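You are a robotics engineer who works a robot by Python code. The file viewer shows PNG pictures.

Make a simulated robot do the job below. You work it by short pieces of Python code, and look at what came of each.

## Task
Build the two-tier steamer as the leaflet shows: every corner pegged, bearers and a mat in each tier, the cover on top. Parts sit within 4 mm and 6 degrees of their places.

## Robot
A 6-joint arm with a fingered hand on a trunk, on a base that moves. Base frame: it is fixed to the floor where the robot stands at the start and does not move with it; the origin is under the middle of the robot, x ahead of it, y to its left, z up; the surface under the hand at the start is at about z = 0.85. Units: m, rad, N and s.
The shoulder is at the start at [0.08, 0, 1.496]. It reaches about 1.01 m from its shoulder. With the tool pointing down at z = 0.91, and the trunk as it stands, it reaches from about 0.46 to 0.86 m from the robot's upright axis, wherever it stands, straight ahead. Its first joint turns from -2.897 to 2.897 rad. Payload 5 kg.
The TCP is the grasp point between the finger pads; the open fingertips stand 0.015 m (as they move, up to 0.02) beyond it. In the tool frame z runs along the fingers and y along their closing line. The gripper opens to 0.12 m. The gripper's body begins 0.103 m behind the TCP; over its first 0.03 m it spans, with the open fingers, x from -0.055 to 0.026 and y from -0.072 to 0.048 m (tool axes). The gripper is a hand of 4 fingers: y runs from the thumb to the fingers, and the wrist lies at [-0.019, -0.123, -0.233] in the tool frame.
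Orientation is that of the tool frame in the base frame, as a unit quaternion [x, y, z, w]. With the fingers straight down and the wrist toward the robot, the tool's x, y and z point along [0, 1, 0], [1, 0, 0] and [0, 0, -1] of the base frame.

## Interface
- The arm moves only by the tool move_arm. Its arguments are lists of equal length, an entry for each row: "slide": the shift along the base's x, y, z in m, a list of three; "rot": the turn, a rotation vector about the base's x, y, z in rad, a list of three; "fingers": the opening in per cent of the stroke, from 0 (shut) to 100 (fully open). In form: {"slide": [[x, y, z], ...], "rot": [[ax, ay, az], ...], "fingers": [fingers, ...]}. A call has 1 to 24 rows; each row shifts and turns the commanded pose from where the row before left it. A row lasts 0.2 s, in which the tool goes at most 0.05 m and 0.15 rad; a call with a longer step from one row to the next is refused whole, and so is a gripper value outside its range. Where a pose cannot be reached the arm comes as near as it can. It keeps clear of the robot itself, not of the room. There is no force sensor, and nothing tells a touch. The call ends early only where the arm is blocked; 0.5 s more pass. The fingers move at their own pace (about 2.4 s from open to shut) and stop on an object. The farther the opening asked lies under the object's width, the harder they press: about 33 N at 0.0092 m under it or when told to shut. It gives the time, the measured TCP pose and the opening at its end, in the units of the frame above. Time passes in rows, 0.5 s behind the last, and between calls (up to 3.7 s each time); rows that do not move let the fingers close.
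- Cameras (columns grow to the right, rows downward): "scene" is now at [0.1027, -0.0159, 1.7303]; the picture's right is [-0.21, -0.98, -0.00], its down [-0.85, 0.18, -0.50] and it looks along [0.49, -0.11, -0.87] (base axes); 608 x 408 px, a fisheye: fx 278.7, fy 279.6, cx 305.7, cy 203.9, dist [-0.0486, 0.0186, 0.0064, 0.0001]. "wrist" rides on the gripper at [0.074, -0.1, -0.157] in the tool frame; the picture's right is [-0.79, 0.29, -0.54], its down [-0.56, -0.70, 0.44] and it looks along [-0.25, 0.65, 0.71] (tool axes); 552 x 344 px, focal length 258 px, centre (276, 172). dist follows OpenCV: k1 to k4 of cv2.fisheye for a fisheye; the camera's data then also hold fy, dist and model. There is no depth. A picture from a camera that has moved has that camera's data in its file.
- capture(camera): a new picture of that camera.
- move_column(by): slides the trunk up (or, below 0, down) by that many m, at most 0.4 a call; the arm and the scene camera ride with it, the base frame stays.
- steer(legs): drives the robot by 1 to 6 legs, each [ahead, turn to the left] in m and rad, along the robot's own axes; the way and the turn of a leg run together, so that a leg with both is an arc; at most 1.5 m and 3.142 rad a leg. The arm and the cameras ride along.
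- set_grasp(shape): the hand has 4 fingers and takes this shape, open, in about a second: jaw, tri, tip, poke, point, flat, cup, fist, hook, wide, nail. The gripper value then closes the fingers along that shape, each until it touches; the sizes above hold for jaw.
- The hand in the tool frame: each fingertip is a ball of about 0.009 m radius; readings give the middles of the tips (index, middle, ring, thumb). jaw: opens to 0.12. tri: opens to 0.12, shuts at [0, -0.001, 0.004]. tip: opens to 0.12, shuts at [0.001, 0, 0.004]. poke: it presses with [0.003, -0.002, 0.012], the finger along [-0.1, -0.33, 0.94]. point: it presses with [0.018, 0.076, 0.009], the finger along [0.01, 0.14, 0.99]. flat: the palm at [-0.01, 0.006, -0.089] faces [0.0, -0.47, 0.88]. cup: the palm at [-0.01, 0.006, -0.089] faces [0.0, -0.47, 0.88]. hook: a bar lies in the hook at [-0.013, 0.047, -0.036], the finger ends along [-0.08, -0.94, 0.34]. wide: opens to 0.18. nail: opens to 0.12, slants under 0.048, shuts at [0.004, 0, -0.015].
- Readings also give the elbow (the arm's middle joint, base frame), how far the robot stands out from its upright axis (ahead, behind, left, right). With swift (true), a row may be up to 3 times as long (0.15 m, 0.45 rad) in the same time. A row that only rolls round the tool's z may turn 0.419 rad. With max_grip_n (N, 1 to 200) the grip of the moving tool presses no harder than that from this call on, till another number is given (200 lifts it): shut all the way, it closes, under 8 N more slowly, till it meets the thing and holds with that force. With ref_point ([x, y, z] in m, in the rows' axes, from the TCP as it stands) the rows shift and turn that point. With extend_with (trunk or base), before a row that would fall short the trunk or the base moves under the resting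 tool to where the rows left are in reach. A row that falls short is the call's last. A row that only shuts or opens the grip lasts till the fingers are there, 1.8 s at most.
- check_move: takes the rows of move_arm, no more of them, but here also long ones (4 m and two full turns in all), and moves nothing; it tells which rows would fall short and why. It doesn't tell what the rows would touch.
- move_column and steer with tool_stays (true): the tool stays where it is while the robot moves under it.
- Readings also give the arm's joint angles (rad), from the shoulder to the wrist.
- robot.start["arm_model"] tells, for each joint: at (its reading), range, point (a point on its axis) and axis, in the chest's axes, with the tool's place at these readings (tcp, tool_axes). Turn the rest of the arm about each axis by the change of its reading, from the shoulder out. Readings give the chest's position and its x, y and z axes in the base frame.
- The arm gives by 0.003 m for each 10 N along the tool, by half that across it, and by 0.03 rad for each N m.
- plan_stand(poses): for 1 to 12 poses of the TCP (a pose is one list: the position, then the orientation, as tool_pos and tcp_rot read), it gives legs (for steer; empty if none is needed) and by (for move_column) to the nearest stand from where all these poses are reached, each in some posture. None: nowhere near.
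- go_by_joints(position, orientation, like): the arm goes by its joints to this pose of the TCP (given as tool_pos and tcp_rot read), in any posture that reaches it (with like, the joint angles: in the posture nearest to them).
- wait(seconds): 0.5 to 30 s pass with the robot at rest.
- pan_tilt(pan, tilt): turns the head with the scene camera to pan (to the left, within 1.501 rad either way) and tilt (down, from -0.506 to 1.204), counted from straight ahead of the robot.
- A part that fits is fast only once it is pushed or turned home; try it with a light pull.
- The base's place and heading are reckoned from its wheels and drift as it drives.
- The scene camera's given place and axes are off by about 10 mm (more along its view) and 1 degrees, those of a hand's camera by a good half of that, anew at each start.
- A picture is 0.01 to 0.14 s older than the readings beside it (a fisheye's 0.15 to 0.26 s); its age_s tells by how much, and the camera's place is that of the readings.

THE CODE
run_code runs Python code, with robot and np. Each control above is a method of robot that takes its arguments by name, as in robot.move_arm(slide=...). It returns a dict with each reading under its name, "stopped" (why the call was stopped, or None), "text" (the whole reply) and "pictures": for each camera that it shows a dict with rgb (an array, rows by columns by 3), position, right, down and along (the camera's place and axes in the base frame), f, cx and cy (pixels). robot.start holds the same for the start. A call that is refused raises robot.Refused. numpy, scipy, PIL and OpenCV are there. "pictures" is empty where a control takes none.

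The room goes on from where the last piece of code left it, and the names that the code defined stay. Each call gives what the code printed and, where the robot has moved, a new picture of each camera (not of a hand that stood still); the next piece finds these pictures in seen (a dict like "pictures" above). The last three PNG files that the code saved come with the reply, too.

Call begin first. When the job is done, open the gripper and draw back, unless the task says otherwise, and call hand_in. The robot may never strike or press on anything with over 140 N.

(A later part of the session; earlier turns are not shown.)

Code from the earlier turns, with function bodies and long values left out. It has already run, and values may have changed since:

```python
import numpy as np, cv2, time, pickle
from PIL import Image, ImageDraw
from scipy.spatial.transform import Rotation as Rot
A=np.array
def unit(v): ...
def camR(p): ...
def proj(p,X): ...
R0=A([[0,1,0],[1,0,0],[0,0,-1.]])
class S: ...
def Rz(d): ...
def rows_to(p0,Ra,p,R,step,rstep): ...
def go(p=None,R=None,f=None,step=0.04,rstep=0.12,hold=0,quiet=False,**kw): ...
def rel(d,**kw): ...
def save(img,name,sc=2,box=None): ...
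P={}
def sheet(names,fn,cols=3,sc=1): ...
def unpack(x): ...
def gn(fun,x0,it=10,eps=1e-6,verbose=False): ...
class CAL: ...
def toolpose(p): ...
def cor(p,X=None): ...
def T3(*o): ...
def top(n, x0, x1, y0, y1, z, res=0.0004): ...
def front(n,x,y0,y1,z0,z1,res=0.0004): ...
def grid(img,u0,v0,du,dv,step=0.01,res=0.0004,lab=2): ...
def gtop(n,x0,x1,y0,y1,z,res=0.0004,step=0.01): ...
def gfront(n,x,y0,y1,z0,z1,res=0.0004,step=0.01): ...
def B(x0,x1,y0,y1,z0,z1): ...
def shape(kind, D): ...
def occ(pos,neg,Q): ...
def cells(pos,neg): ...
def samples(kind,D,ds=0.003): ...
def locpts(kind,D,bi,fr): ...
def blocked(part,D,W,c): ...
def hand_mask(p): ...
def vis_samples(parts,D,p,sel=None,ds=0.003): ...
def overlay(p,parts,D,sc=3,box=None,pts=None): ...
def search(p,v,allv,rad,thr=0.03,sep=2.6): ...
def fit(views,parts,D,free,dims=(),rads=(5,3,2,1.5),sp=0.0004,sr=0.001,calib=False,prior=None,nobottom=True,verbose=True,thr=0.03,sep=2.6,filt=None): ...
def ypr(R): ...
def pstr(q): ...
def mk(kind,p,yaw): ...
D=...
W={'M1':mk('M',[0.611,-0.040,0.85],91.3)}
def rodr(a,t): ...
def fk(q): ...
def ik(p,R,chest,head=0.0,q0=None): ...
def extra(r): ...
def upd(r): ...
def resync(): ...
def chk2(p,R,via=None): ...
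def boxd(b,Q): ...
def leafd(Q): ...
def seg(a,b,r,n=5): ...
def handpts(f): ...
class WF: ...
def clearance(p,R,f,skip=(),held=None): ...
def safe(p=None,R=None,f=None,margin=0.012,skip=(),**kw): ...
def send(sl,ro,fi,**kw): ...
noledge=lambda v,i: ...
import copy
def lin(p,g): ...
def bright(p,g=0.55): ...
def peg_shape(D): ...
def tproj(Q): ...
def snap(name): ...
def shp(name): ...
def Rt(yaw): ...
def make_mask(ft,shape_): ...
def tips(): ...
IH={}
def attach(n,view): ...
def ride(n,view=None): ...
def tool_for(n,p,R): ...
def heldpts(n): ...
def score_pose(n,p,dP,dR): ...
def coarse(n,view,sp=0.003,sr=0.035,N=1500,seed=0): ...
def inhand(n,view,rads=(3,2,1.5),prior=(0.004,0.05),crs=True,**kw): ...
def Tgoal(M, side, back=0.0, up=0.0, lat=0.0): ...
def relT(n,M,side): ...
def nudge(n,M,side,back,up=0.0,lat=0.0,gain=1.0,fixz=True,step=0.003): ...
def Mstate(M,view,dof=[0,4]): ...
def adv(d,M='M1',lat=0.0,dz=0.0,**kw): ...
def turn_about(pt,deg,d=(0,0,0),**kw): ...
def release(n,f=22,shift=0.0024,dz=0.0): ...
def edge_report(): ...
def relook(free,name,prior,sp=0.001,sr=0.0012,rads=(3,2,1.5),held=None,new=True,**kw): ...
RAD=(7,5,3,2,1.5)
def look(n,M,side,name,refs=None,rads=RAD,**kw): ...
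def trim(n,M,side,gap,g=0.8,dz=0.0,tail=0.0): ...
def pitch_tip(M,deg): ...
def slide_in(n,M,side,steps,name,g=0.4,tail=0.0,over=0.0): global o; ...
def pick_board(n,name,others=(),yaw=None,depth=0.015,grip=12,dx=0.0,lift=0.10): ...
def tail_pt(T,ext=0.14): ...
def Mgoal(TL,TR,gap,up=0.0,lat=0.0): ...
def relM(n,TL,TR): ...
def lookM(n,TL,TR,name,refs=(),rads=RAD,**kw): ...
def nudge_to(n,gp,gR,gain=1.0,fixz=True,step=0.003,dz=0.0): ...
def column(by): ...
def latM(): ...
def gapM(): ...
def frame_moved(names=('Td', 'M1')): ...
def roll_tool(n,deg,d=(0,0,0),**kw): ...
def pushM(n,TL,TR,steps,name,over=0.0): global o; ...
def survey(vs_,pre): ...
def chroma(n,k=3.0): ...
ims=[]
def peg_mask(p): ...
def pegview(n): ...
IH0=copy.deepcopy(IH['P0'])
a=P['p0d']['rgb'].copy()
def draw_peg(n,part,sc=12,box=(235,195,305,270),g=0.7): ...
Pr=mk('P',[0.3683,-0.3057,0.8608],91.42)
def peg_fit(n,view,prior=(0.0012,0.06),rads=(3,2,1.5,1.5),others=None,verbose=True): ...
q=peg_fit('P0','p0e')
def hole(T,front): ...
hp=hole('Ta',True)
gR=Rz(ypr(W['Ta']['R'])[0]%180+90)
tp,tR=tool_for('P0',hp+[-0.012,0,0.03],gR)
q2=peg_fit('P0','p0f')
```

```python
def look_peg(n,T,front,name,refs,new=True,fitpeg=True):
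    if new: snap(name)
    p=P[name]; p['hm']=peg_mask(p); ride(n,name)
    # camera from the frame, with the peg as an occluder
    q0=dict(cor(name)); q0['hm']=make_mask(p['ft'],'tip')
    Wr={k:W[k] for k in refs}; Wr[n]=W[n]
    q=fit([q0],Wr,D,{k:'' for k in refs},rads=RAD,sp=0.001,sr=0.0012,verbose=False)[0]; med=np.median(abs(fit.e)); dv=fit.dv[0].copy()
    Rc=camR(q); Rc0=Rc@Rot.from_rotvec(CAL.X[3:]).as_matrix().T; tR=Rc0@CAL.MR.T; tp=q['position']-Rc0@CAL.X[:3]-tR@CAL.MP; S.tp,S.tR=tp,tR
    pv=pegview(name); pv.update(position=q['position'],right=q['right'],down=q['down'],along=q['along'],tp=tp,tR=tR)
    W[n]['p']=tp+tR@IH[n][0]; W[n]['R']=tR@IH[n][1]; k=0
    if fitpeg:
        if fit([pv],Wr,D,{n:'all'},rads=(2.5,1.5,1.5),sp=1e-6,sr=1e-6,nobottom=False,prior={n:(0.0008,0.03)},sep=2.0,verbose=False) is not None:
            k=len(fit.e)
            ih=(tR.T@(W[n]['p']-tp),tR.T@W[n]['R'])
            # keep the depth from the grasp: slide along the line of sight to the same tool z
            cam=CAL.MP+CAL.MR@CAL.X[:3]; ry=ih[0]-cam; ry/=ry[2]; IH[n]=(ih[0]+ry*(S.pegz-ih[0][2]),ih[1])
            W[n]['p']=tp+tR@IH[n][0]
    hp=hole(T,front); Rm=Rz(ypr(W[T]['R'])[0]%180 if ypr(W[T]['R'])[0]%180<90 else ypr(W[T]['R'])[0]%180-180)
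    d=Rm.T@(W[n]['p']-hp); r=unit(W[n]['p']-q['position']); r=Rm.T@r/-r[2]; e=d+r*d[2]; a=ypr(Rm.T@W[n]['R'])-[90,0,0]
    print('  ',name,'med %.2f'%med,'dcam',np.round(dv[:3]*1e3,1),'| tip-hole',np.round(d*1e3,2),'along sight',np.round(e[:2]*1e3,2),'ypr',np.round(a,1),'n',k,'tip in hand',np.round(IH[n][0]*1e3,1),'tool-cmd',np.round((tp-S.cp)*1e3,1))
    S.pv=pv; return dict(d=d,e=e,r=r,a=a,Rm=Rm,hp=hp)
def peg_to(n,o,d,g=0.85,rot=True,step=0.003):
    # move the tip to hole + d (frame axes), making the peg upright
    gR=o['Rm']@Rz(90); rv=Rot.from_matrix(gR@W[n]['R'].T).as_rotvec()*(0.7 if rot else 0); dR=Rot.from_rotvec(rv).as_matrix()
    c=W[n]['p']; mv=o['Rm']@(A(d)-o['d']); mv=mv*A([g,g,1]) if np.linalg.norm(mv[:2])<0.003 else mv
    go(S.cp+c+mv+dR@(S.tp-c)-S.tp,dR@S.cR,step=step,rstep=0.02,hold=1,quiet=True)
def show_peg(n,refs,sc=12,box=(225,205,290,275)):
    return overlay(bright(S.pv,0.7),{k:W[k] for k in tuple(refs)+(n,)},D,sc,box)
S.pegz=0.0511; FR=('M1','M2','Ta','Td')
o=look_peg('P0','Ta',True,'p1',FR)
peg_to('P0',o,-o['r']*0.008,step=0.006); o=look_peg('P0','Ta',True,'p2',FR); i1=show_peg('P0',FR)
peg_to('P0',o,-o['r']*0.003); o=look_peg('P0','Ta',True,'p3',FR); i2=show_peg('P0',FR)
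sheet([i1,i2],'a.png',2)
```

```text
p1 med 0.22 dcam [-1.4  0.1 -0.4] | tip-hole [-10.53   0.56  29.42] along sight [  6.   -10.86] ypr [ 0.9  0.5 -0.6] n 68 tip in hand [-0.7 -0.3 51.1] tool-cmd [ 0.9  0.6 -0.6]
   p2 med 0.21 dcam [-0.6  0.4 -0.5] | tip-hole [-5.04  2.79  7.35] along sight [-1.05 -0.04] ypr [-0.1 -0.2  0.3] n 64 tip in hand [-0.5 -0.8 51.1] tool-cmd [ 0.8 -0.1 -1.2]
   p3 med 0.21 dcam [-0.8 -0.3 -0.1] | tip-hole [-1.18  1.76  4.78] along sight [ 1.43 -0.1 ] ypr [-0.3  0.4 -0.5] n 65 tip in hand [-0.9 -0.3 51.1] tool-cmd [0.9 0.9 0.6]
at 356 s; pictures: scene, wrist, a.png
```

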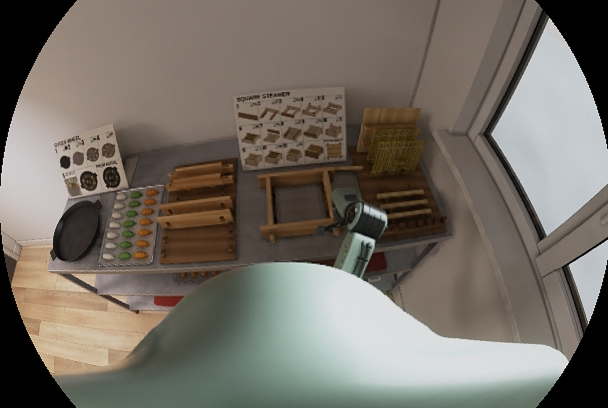

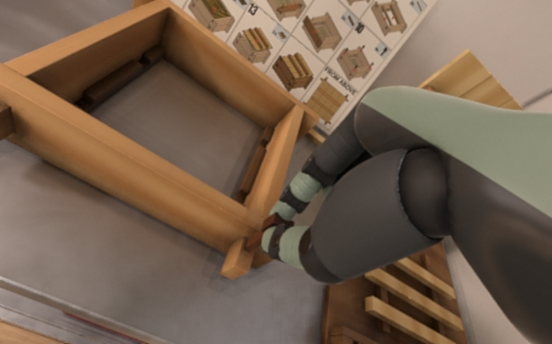

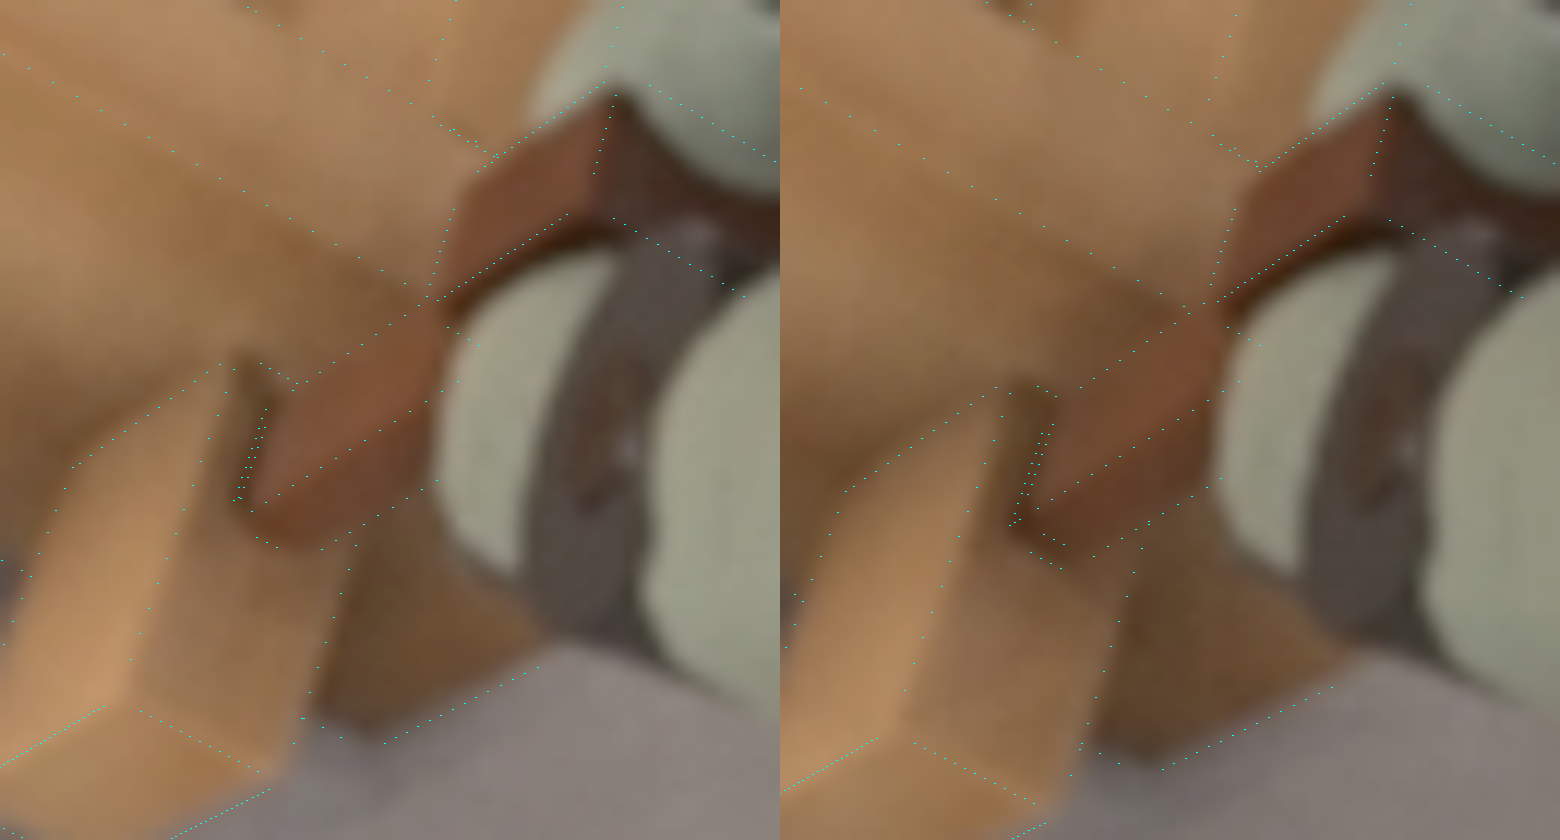

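```python
IH['P0']=(A([-0.0006,-0.0008,0.0511]),IH['P0'][1])
for i in range(4):
    o=look_peg('P0','Ta',True,'p4',FR,fitpeg=False) if i==0 else o
    peg_to('P0',o,-o['r']*0.0015*0.5+[0,0,0.00075],g=0.8,rot=False); o=look_peg('P0','Ta',True,'p4',FR,fitpeg=False)
    if np.abs(o['d'][:2]-(-o['r'][:2]*0.00075)).max()<0.00035: break
i1=show_peg('P0',FR)
rel([0,0,-o['d'][2]-0.002],step=0.0012,hold=1,quiet=True); o=look_peg('P0','Ta',True,'p5',FR,fitpeg=False); i2=show_peg('P0',FR); print(S.ft[[0,3]].ravel())
sheet([i1,i2],'a.png',2)
```

```text
p4 med 0.23 dcam [-0.8 -0.3 -0.1] | tip-hole [-1.71  2.12  4.75] along sight [0.87 0.29] ypr [-0.3  0.4 -0.5] n 0 tip in hand [-0.6 -0.8 51.1] tool-cmd [0.8 0.9 0.6]
   p4 med 0.23 dcam [-0.4  0.  -0.9] | tip-hole [-1.74 -0.85 -0.  ] along sight [-1.74 -0.85] ypr [-0.3  0.3 -0.5] n 0 tip in hand [-0.6 -0.8 51.1] tool-cmd [-0.2 -0.7 -0.9]
   p4 med 0.21 dcam [-1.3  0.2 -1.4] | tip-hole [-0.58  0.22  0.69] along sight [-0.2  -0.05] ypr [-0.3  0.3 -0.5] n 0 tip in hand [-0.6 -0.8 51.1] tool-cmd [-0.1 -0.5 -1.7]
   p5 med 0.23 dcam [-0.9  0.1 -0.5] | tip-hole [-1.27  0.15 -1.24] along sight [-1.94  0.63] ypr [-0.3  0.3 -0.5] n 0 tip in hand [-0.6 -0.8 51.1] tool-cmd [-0.8 -0.6 -1. ]
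[ 0.0038  0.0092  0.0048  0.     -0.0124  0.0028]
at 358 s; pictures: scene, wrist, a.png
```

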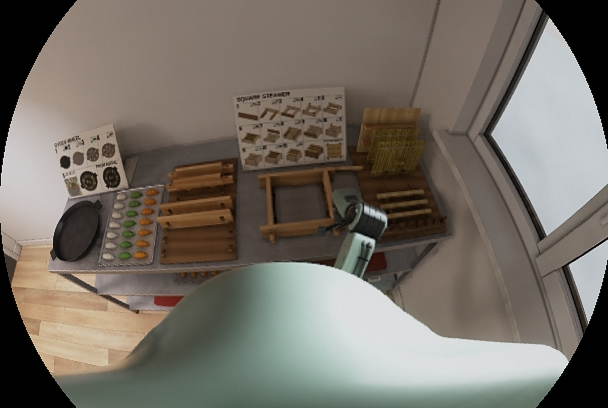

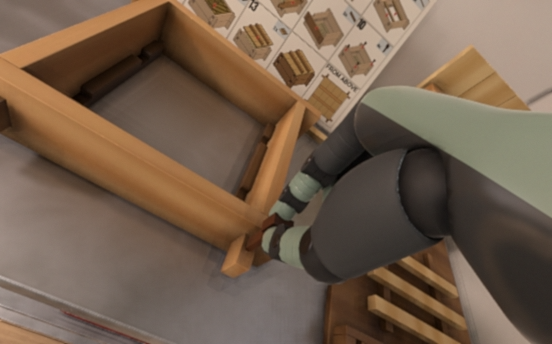

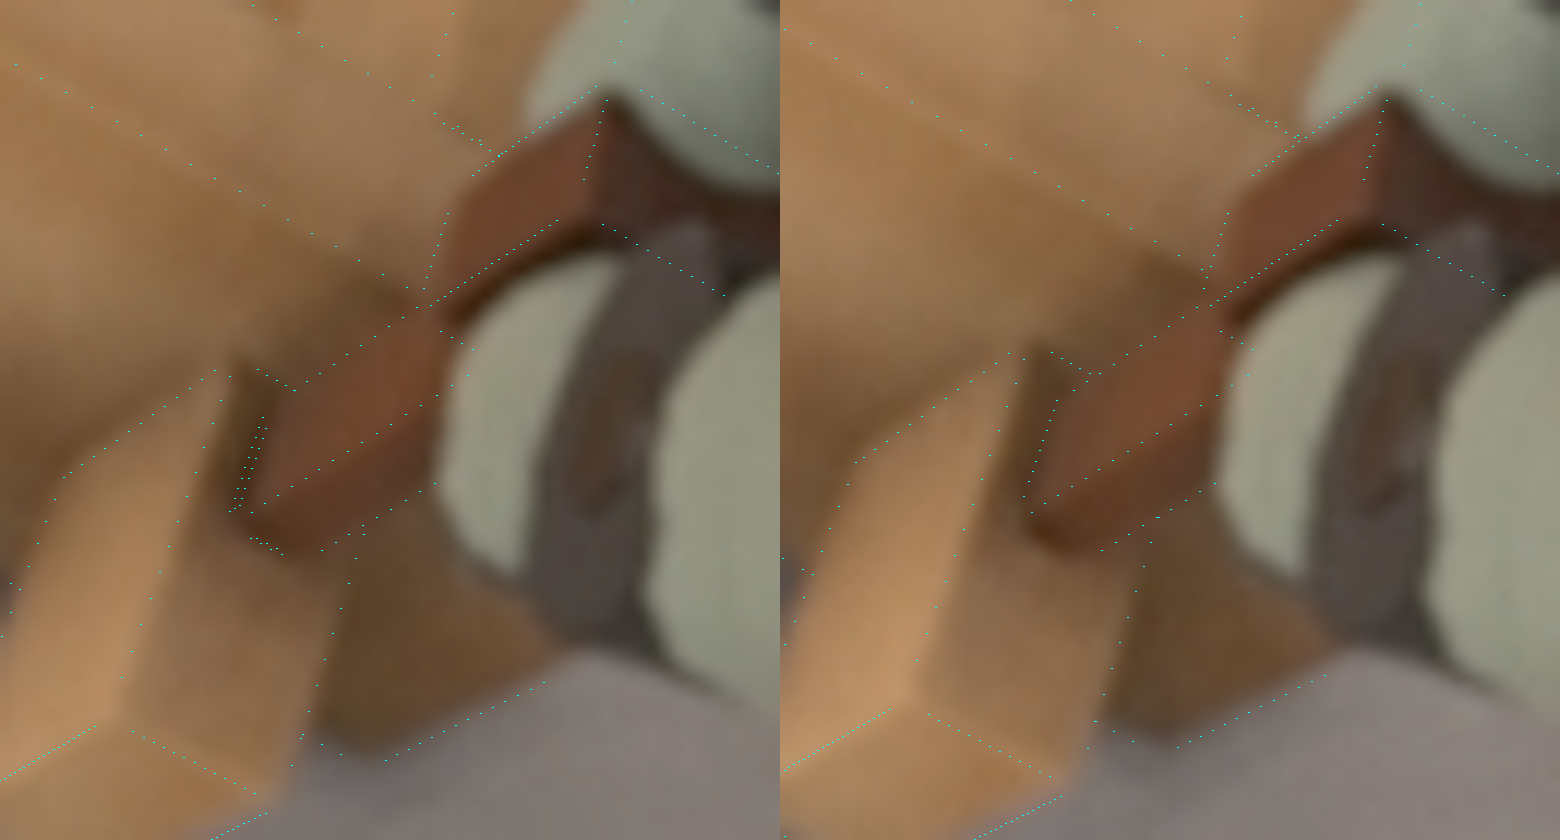

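```python
def raw(n,sc=9,box=(228,205,296,275)): return np.asarray(Image.fromarray(bright(P[n],0.65)['rgb']).crop(box).resize(((box[2]-box[0])*sc,(box[3]-box[1])*sc),Image.BICUBIC))
rel([0.0013,0,0],hold=1,quiet=True); o=look_peg('P0','Ta',True,'p6',FR,fitpeg=False); print(S.ft[[0,3]].ravel())
rel([0,0,-0.0015],hold=1,quiet=True); o=look_peg('P0','Ta',True,'p7',FR,fitpeg=False); print(S.ft[[0,3]].ravel())
sheet([raw('p5'),raw('p6'),raw('p7')],'a.png',3,0.95)
```

```text
p6 med 0.23 dcam [-1.2  0.1 -0.5] | tip-hole [-0.15  0.91 -1.15] along sight [-0.78  1.36] ypr [-0.3  0.3 -0.5] n 0 tip in hand [-0.6 -0.8 51.1] tool-cmd [-1.   0.2 -0.9]
[ 0.0038  0.0092  0.0048  0.     -0.0124  0.0028]
   p7 med 0.24 dcam [-0.7  0.2 -0.7] | tip-hole [-0.44  0.98 -1.79] along sight [-1.42  1.67] ypr [-0.3  0.3 -0.5] n 0 tip in hand [-0.6 -0.8 51.1] tool-cmd [-1.3  0.2 -0. ]
[ 0.0027  0.0099  0.005   0.     -0.0124  0.0028]
at 359 s; pictures: scene, wrist, a.png
```

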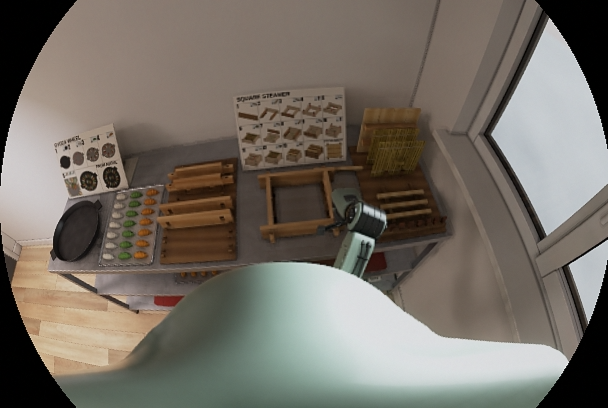

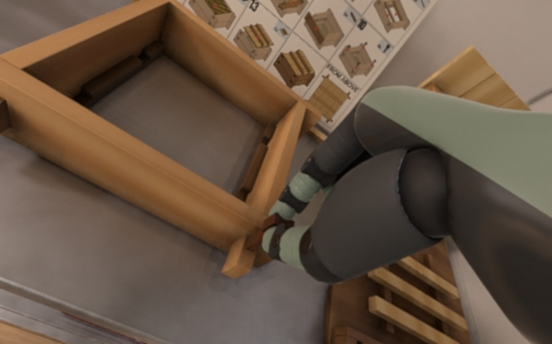

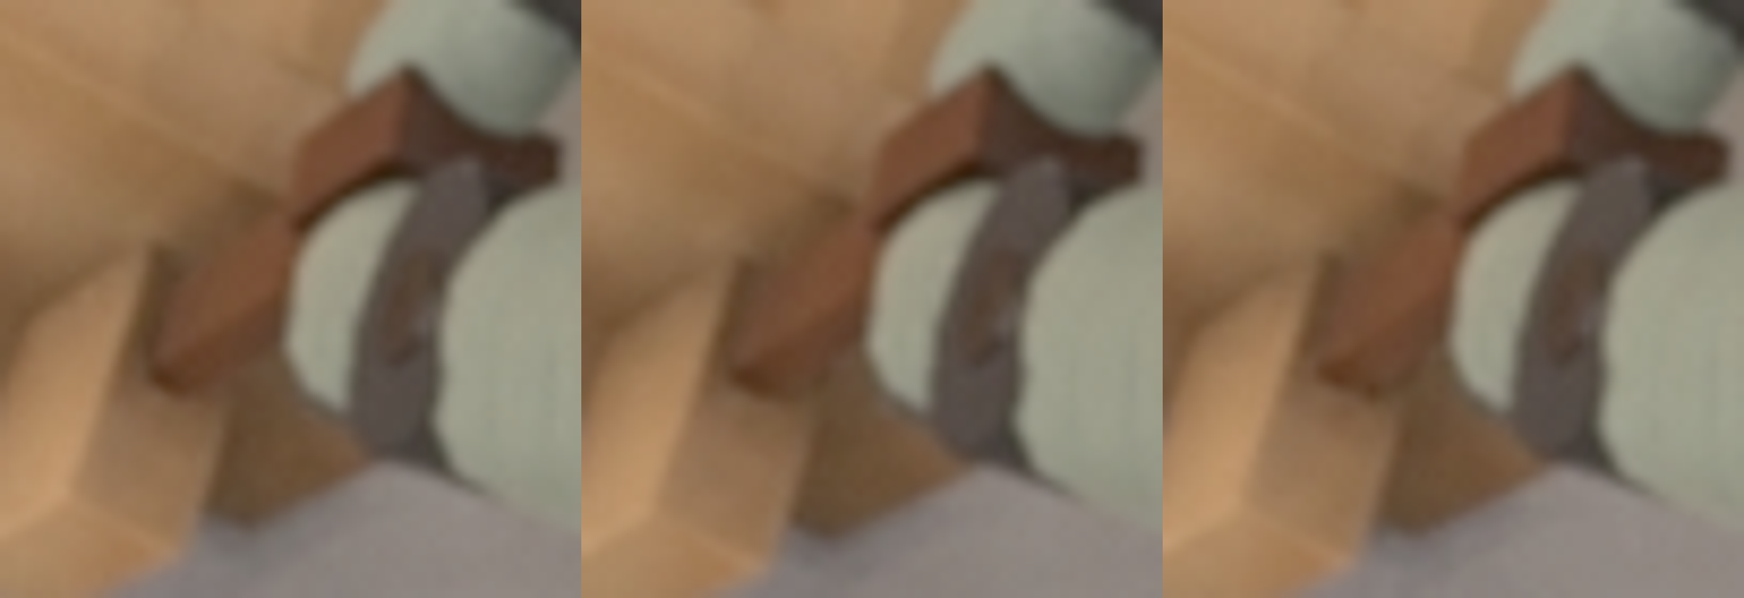

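```python
def set_pegz(n,z):
    cam=CAL.MP+CAL.MR@CAL.X[:3]; ry=IH[n][0]-cam; ry/=ry[2]; IH[n]=(IH[n][0]+ry*(z-IH[n][0][2]),IH[n][1]); S.pegz=z
set_pegz('P0',0.0497)
o=look_peg('P0','Ta',True,'p7',FR,fitpeg=False,new=False)
for i in range(4):
    peg_to('P0',o,[0.0001,0,0.0003],g=0.75,rot=False); o=look_peg('P0','Ta',True,'p8',FR,fitpeg=False)
    if np.abs(o['d'][:2]).max()<0.00035: break
rel([0,0,-0.0012],hold=1,quiet=True); o=look_peg('P0','Ta',True,'p9',FR,fitpeg=False)
rel([0,0,-0.0015],hold=1,quiet=True); o=look_peg('P0','Ta',True,'p10',FR,fitpeg=False)
sheet([raw('p8'),raw('p9'),raw('p10')],'a.png',3,0.95)
```

```text
p7 med 0.24 dcam [-0.7  0.2 -0.7] | tip-hole [-1.18  1.5  -0.43] along sight [-1.42  1.67] ypr [-0.3  0.3 -0.5] n 0 tip in hand [-0.1 -1.5 49.7] tool-cmd [-1.3  0.2 -0. ]
   p8 med 0.25 dcam [-0.4 -0.2 -1.2] | tip-hole [-0.78  0.39 -0.1 ] along sight [-0.84  0.43] ypr [-0.3  0.3 -0.5] n 0 tip in hand [-0.1 -1.5 49.7] tool-cmd [-1.8  0.2 -0.4]
   p8 med 0.23 dcam [-0.9 -0.9 -0.2] | tip-hole [-0.    0.22 -0.13] along sight [-0.07  0.27] ypr [-0.3  0.3 -0.5] n 0 tip in hand [-0.1 -1.5 49.7] tool-cmd [-1.7  0.4 -0.9]
   p9 med 0.27 dcam [-0.8 -0.3 -0.4] | tip-hole [ 1.03 -0.   -0.58] along sight [0.71 0.22] ypr [-0.3  0.3 -0.5] n 0 tip in hand [-0.1 -1.5 49.7] tool-cmd [-0.7  0.2 -0.1]
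   p10 med 0.23 dcam [-1.1  0.4 -0.4] | tip-hole [ 0.63  0.06 -2.39] along sight [-0.67  0.98] ypr [-0.3  0.4 -0.5] n 0 tip in hand [-0.1 -1.5 49.7] tool-cmd [-1.1  0.3 -0.4]
at 361 s; pictures: scene, wrist, a.png
```

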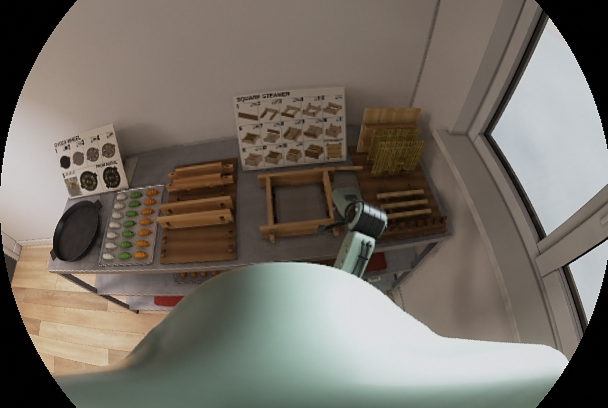

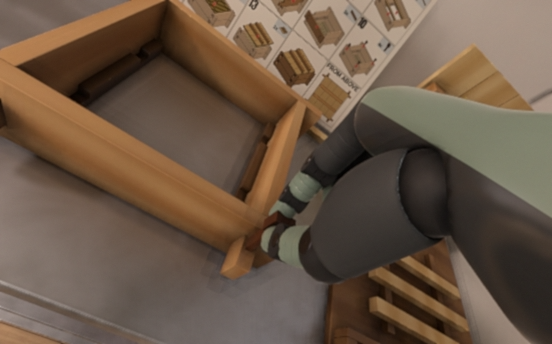

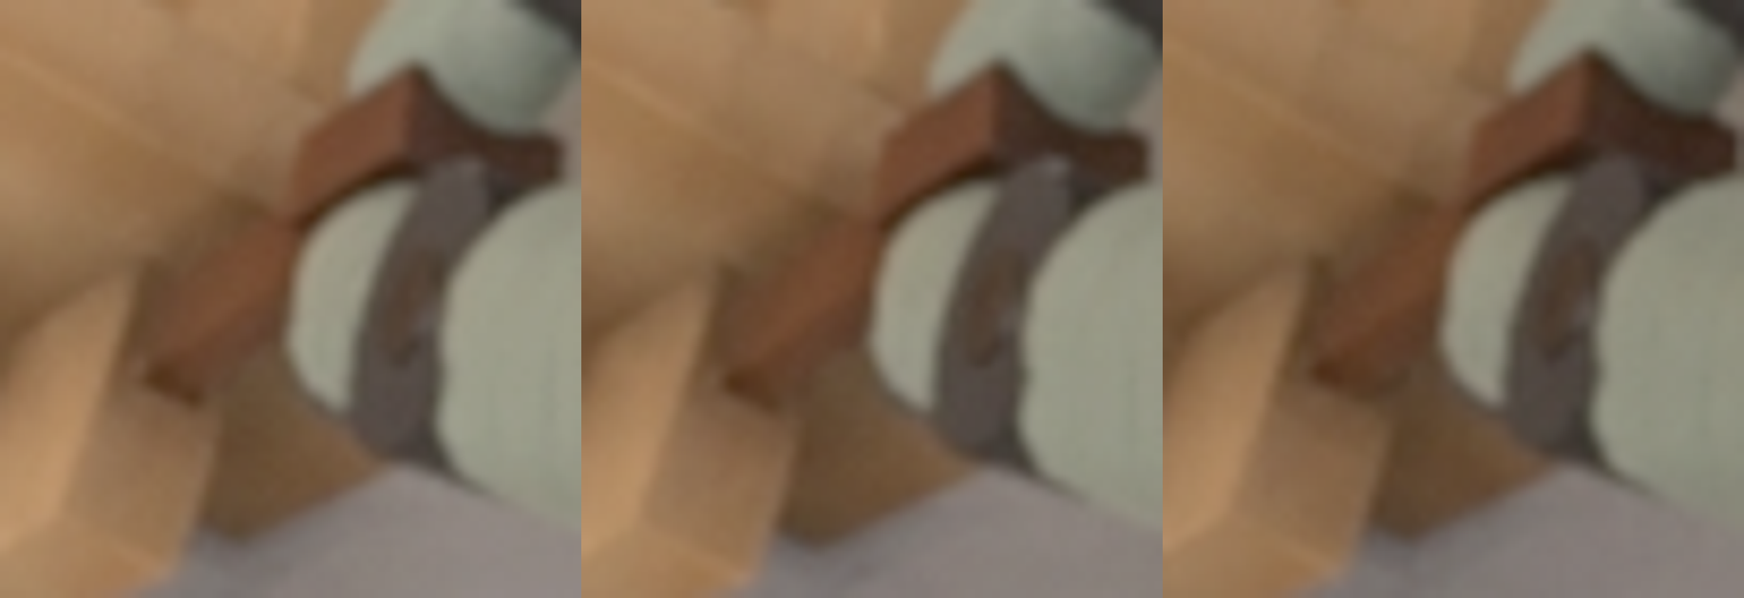

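```python
rel([-0.001,0,0.005],step=0.002,hold=1,quiet=True); snap('p11')
def red(p):
    a=p['rgb'].astype(np.float32)+2; return np.log(a[...,0])-np.log(a[...,1])
def redimg(n,sc=9,box=(228,205,296,275),lo=0.15,hi=0.75):
    r=red(P[n] if isinstance(n,str) else n); r=np.clip((r-lo)/(hi-lo),0,1)*255
    return np.asarray(Image.fromarray(r.astype(np.uint8)).convert('RGB').crop(box).resize(((box[2]-box[0])*sc,(box[3]-box[1])*sc),Image.BICUBIC))
def huimg(n,sc=9,box=(228,205,296,275)):
    a=cv2.GaussianBlur(P[n]['rgb'].astype(np.float32),(0,0),0.4)+2; l=np.log(a); r=(l[...,0]-l[...,1])-0.75*(l[...,1]-l[...,2]); r=np.clip((r+0.15)/0.55,0,1)*255
    return np.asarray(Image.fromarray(r.astype(np.uint8)).convert('RGB').crop(box).resize(((box[2]-box[0])*sc,(box[3]-box[1])*sc),Image.BICUBIC))
sheet([raw('p11'),redimg('p11'),huimg('p11'),raw('p8'),redimg('p8'),huimg('p8')],'a.png',3,0.9)
```

```text
at 362 s; pictures: scene, wrist, a.png
```

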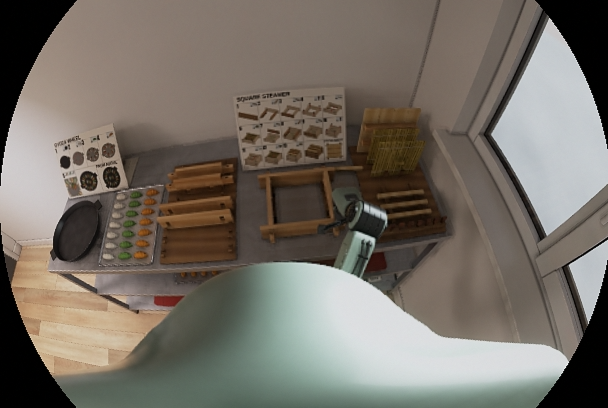

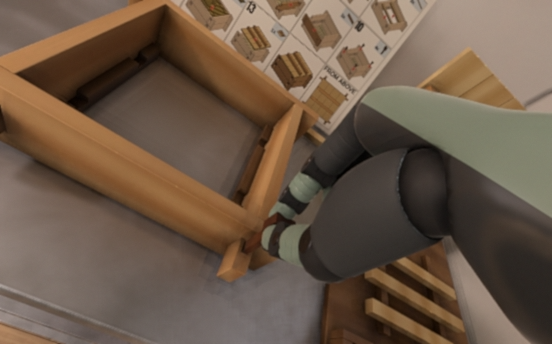

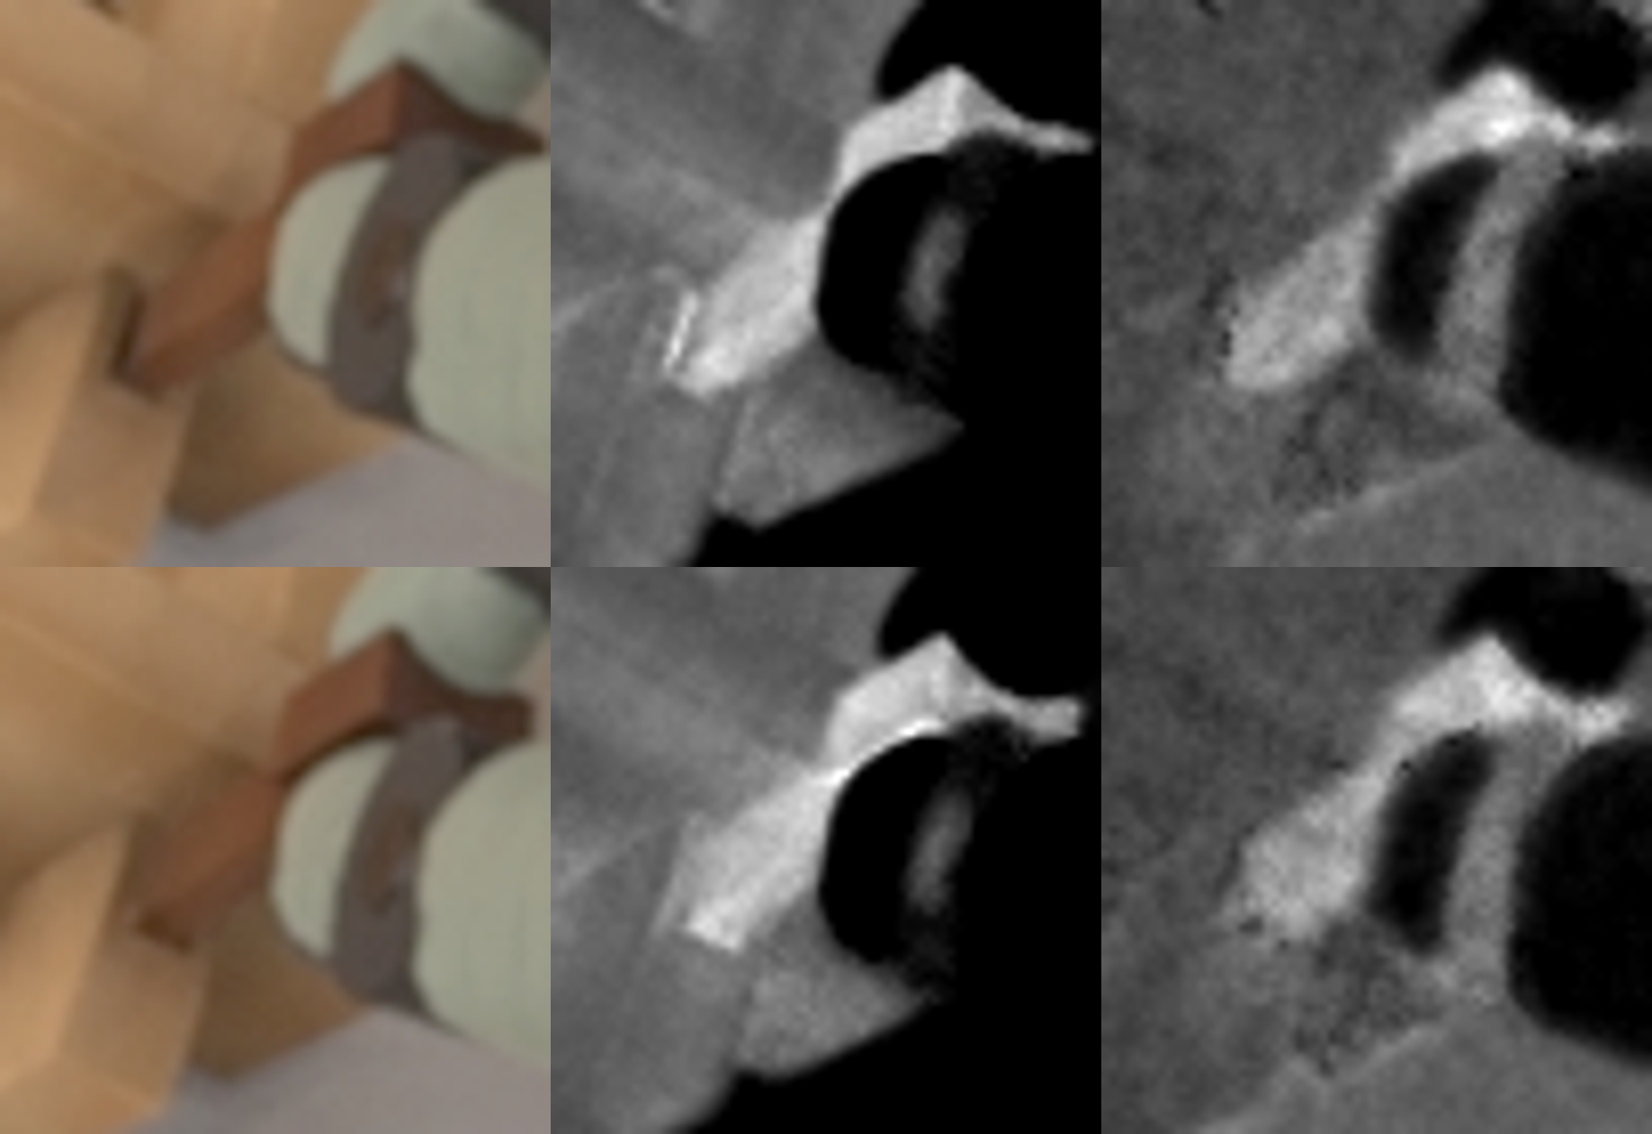

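```python
rel([-0.004,0,0.025],step=0.008,quiet=True,max_grip_n=8)
rel([-0.03,-0.03,0],step=0.015,hold=4); snap('p12')
ride('P0','p12'); coarse('P0','p12',0.0015,0.08); attach('P0','p12')
q=peg_fit('P0','p12',prior=(0.0015,0.15)); i1=draw_peg(q,{'P0':W['P0']})
def cam_fix(name,refs=FR,held=None):
    snap(name); q0=dict(cor(name)); Wr={k:W[k] for k in refs}
    if held: ride(held,name); Wr[held]=W[held]
    q=fit([q0],Wr,D,{k:'' for k in refs},rads=RAD,sp=0.001,sr=0.0012,verbose=False)[0]
    Rc=camR(q); Rc0=Rc@Rot.from_rotvec(CAL.X[3:]).as_matrix().T; tR=Rc0@CAL.MR.T; tp=q['position']-Rc0@CAL.X[:3]-tR@CAL.MP
    return tp,tR
def approach(p,R=None,det=(-0.004,0.004,0.010),h=0.005):
    R=S.cR if R is None else R; p=A(p,float)
    sl,ro=rows_to(S.cp,S.cR,p+det,R,0.01,0.03); sl+=[[0,0,0]]; ro+=[[0,0,0]]
    a,b=rows_to(p+det,R,p+[0,0,h],R,0.004,1); sl+=a; ro+=b
    a,b=rows_to(p+[0,0,h],R,p,R,0.0025,1); sl+=a+[[0,0,0]]; ro+=b+[[0,0,0]]
    send(sl,ro,[S.f]*len(sl))
base=hole('Ta',True)+[-0.012,0,0.05+0.028]
rng=np.random.default_rng(1); tipv=A([0,0,0.05])
for k in range(6):
    d=np.r_[rng.uniform(-0.001,0.001,2),0]
    approach(base+d); tp,tR=cam_fix('x',held='P0'); e1=tp+tR@tipv-S.cp-S.cR@tipv
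    rel([0,0,-0.003],step=0.0015,hold=1,quiet=True); tp,tR=cam_fix('x',held='P0'); e2=tp+tR@tipv-S.cp-S.cR@tipv
    print(np.round(d*1e3,2),np.round(e1*1e3,2),np.round(e2*1e3,2))
save(i1,'a.png',1)
```

```text
t 364.7 p [ 0.3593 -0.1817  0.9799] err mm [-0.4  1.1  1.5] rot err deg [-0.03  0.13 -0.  ] w 0.0026
   peg med 0.13 n 58 tip [-0.5 -2.2 49.6] head [-0.8  2.   1.8] world ypr [93.7 -0.8  1. ] uv tip [248.64 245.65]
[0.02 0.9  0.  ] [-0.82  0.26 -0.11] [-0.53 -0.81 -0.51]
[-0.71  0.9   0.  ] [-1.33  0.45 -0.32] [-0.05  0.    0.06]
[-0.38 -0.15  0.  ] [-0.55 -0.48 -1.18] [-0.51 -0.89  0.19]
[ 0.66 -0.18  0.  ] [-0.89 -0.35 -0.13] [-0.57 -0.42 -0.63]
[ 0.1  -0.94  0.  ] [-0.76 -0.97  0.32] [-0.74 -0.38  0.35]
[0.51 0.08 0.  ] [-0.85 -0.81 -0.41] [-0.52 -1.01  0.39]
at 380 s; pictures: scene, wrist, a.png
```

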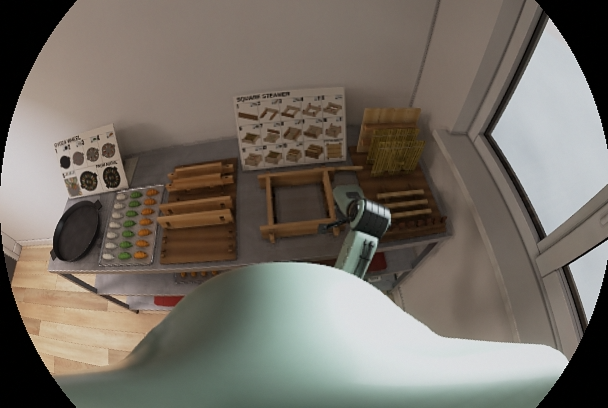

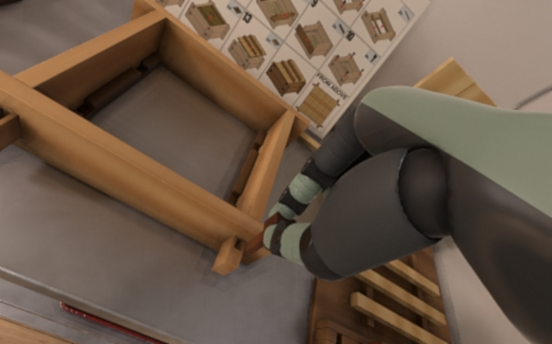

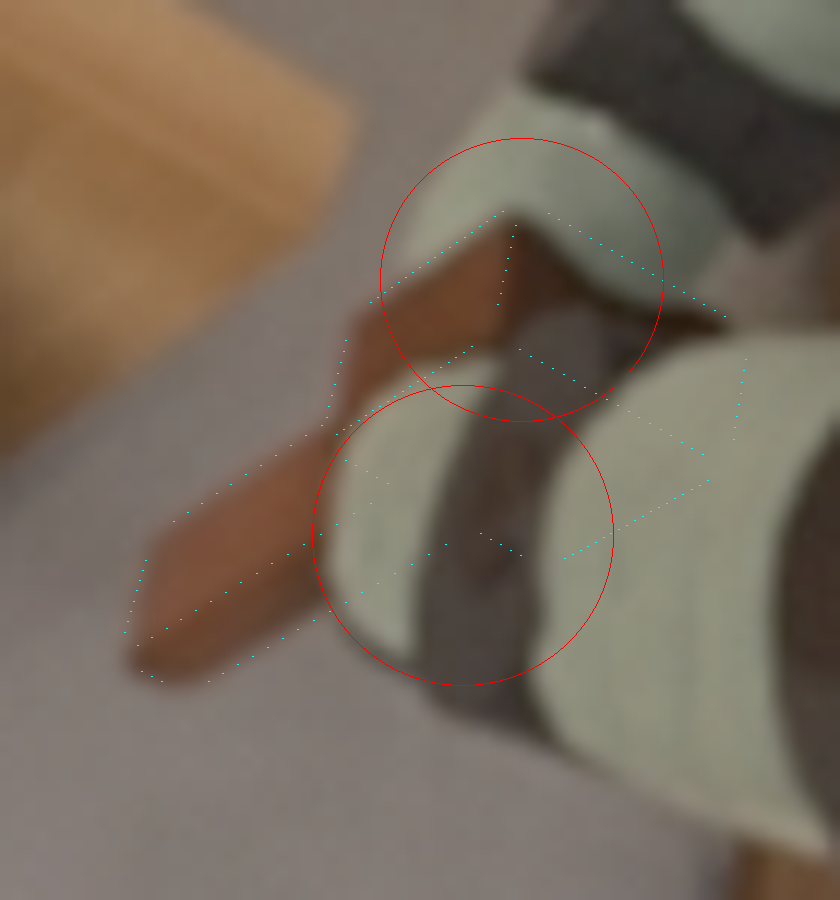

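```python
def patch_shift(a,b,box=(262,203,300,236)):
    g=lambda p: cv2.GaussianBlur(np.dstack([red(p)*120,np.log(p['rgb'].astype(np.float32).mean(2)+10)*60]),(0,0),0.8)
    ga,gb=g(a),g(b); x0,y0,x1,y1=box; yy,xx=np.mgrid[y0:y1,x0:x1].astype(np.float32)
    # only where the hand or the peg is in the first picture
    r=red(a); m=((r<0.06)|(r>0.52))[y0:y1,x0:x1]; m=cv2.erode(m.astype(np.uint8),np.ones((2,2)))>0
    m=cv2.morphologyEx(((r<0.06)|(r>0.52))[y0:y1,x0:x1].astype(np.uint8),cv2.MORPH_CLOSE,np.ones((4,4))); m=cv2.erode(m,np.ones((3,3)))>0
    s=np.zeros(2); T=ga[y0:y1,x0:x1]; gx=cv2.Sobel(ga,cv2.CV_32F,1,0)[y0:y1,x0:x1]/8; gy=cv2.Sobel(ga,cv2.CV_32F,0,1)[y0:y1,x0:x1]/8
    J=np.c_[gx[m].ravel(),gy[m].ravel(),np.tile([1,0],m.sum()),np.tile([0,1],m.sum())]
    for it in range(12):
        I=cv2.remap(gb,xx+np.float32(s[0]),yy+np.float32(s[1]),cv2.INTER_LINEAR); e=(T-I)[m].ravel(); w=1/np.sqrt(1+(e/6)**2)
        s+=np.linalg.lstsq(J*w[:,None],e*w,rcond=None)[0][:2]
    return s
for a,b in [('p3','p4'),('p3','p5'),('p3','p6'),('p3','p7'),('p3','p8'),('p3','p9'),('p3','p10'),('p3','p11')]: print(a,b,patch_shift(P[a],P[b]))
rel([-0.025,-0.03,0],step=0.015,hold=5,max_grip_n=5); snap('p13'); q=peg_fit('P0','p13',prior=(0.0015,0.1)); set_pegz('P0',0.0495)
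o=look_peg('P0','Ta',True,'p14',FR,fitpeg=False)
peg_to('P0',o,[-0.012,0,0.02],step=0.01); o=look_peg('P0','Ta',True,'p14',FR,fitpeg=False)
peg_to('P0',o,[-0.012,0,0.003],step=0.005); o=look_peg('P0','Ta',True,'p15',FR,fitpeg=False)
for i in range(12):
    rel([0,0,-0.0006],hold=1,quiet=True); o=look_peg('P0','Ta',True,'p16',FR,fitpeg=False); s_=patch_shift(P['p15'],P['p16']); print('      shift',s_)
    if np.linalg.norm(s_)>0.45: break
rel([0,0,0.003],hold=1,quiet=True); o=look_peg('P0','Ta',True,'p17',FR,fitpeg=False); print('      shift',patch_shift(P['p15'],P['p17']))
sheet([raw('p15'),raw('p16'),raw('p17')],'a.png',3,0.8)
```

```text
p3 p4 [-0.1399  0.426 ]
p3 p5 [-0.1148  0.4453]
p3 p6 [-0.1415  0.4427]
p3 p7 [0.2517 0.3333]
p3 p8 [0.3137 0.3539]
p3 p9 [0.7414 0.1476]
p3 p10 [ 0.8747 -1.1112]
p3 p11 [-0.387  -1.4718]
t 381.9 p [ 0.3579 -0.1821  0.9757] err mm [-0.4 -0.2 -0. ] rot err deg [-0.03  0.13 -0.  ] w 0.0032
   peg med 0.13 n 59 tip [-1.1 -3.  49.9] head [-1.   2.6  2.3] world ypr [95.2 -0.6  2.8] uv tip [248.69 246.91]
   p14 med 0.20 dcam [-0.7 -0.3 -0.1] | tip-hole [-38.16 -30.41  25.71] along sight [-24.31 -40.67] ypr [ 3.6 -0.5  2.8] n 0 tip in hand [-1.  -3.2 49.5] tool-cmd [-1.  -0.9  0.3]
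   p14 med 0.24 dcam [-0.1 -0.2 -0.1] | tip-hole [-11.79  -1.21  19.88] along sight [-0.52 -9.84] ypr [ 1.3 -0.2  0.9] n 0 tip in hand [-1.  -3.2 49.5] tool-cmd [-0.7 -2.1  0.2]
   p15 med 0.22 dcam [-0.3 -0.3 -1.8] | tip-hole [-12.99   1.69   2.93] along sight [-11.32   0.38] ypr [ 0.3 -0.3  0.4] n 0 tip in hand [-1.  -3.2 49.5] tool-cmd [-1.7 -0.5  0.2]
   p16 med 0.24 dcam [-0.4 -0.4 -1.8] | tip-hole [-12.96   1.6    3.15] along sight [-11.16   0.2 ] ypr [ 0.3 -0.3  0.4] n 0 tip in hand [-1.  -3.2 49.5] tool-cmd [-1.7 -0.5  1. ]
      shift [0.0147 0.0019]
   p16 med 0.25 dcam [-0.7  0.3 -1.3] | tip-hole [-11.97   1.34   2.49] along sight [-10.55   0.23] ypr [ 0.3 -0.2  0.4] n 0 tip in hand [-1.  -3.2 49.5] tool-cmd [-0.7 -0.8  0.9]
      shift [0.0182 0.0035]
   p16 med 0.26 dcam [-0.5  0.2 -1.3] | tip-hole [-11.97   1.44   2.38] along sight [-10.61   0.38] ypr [ 0.3 -0.3  0.4] n 0 tip in hand [-1.  -3.2 49.5] tool-cmd [-0.7 -0.7  1.4]
      shift [-0.001   0.0099]
   p16 med 0.24 dcam [-0.4 -0.1 -0.9] | tip-hole [-11.77   1.37   0.95] along sight [-11.23   0.95] ypr [ 0.3 -0.3  0.3] n 0 tip in hand [-1.  -3.2 49.5] tool-cmd [-0.5 -0.7  0.6]
      shift [-0.0147  0.0067]
   p16 med 0.25 dcam [-0.9  0.2 -1.3] | tip-hole [-11.77   1.33   0.27] along sight [-11.62   1.21] ypr [ 0.3 -0.2  0.4] n 0 tip in hand [-1.  -3.2 49.5] tool-cmd [-0.5 -0.7  0.5]
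      shift [0.0126 0.0101]
   p16 med 0.24 dcam [-0.4 -0.4 -0.8] | tip-hole [-11.12   2.15  -0.75] along sight [-11.54   2.49] ypr [ 0.2 -0.2  0.4] n 0 tip in hand [-1.  -3.2 49.5] tool-cmd [0.1 0.1 0.1]
      shift [ 0.0022 -0.0087]
   p16 med 0.23 dcam [-0.4 -0.3 -0.8] | tip-hole [-11.23   2.26  -0.75] along sight [-11.66   2.6 ] ypr [ 0.2 -0.2  0.4] n 0 tip in hand [-1.  -3.2 49.5] tool-cmd [0.  0.2 0.7]
      shift [-0.01    0.0345]
   p16 med 0.28 dcam [-1.  -0.3 -1. ] | tip-hole [-11.17   2.2   -1.78] along sight [-12.18   2.99] ypr [ 0.2 -0.3  0.4] n 0 tip in hand [-1.  -3.2 49.5] tool-cmd [0.1 0.1 0.2]
      shift [0.0034 0.0286]
   p16 med 0.26 dcam [-1.  -0.3 -1. ] | tip-hole [-11.24   2.2   -1.8 ] along sight [-12.26   3.  ] ypr [ 0.2 -0.3  0.4] n 0 tip in hand [-1.  -3.2 49.5] tool-cmd [0.1 0.1 0.8]
      shift [0.0177 0.026 ]
   p16 med 0.25 dcam [-0.4 -0.9 -0.8] | tip-hole [-11.21   2.09  -2.86] along sight [-12.84   3.37] ypr [ 0.3 -0.3  0.4] n 0 tip in hand [-1.  -3.2 49.5] tool-cmd [ 0.  -0.   0.4]
      shift [ 0.1246 -0.0847]
   p16 med 0.28 dcam [-0.4  0.3 -1. ] | tip-hole [-11.27   1.02  -2.93] along sight [-12.94   2.32] ypr [ 0.3 -0.3  0.4] n 0 tip in hand [-1.  -3.2 49.5] tool-cmd [ 0.  -1.1  0.9]
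      shift [ 0.2223 -0.1434]
   p16 med 0.30 dcam [-0.5  0.2 -1.1] | tip-hole [-11.57   1.18  -2.98] along sight [-13.26   2.5 ] ypr [ 0.3 -0.3  0.4] n 0 tip in hand [-1.  -3.2 49.5] tool-cmd [-0.2 -1.   1.4]
      shift [-0.0881 -1.0282]
   p17 med 0.24 dcam [-0.4  0.5 -0.6] | tip-hole [-11.82   1.24  -2.36] along sight [-13.16   2.29] ypr [ 0.2 -0.3  0.4] n 0 tip in hand [-1.  -3.2 49.5] tool-cmd [-0.5 -0.9 -0.9]
      shift [-0.9549 -1.2004]
at 392 s; pictures: scene, wrist, a.png
```

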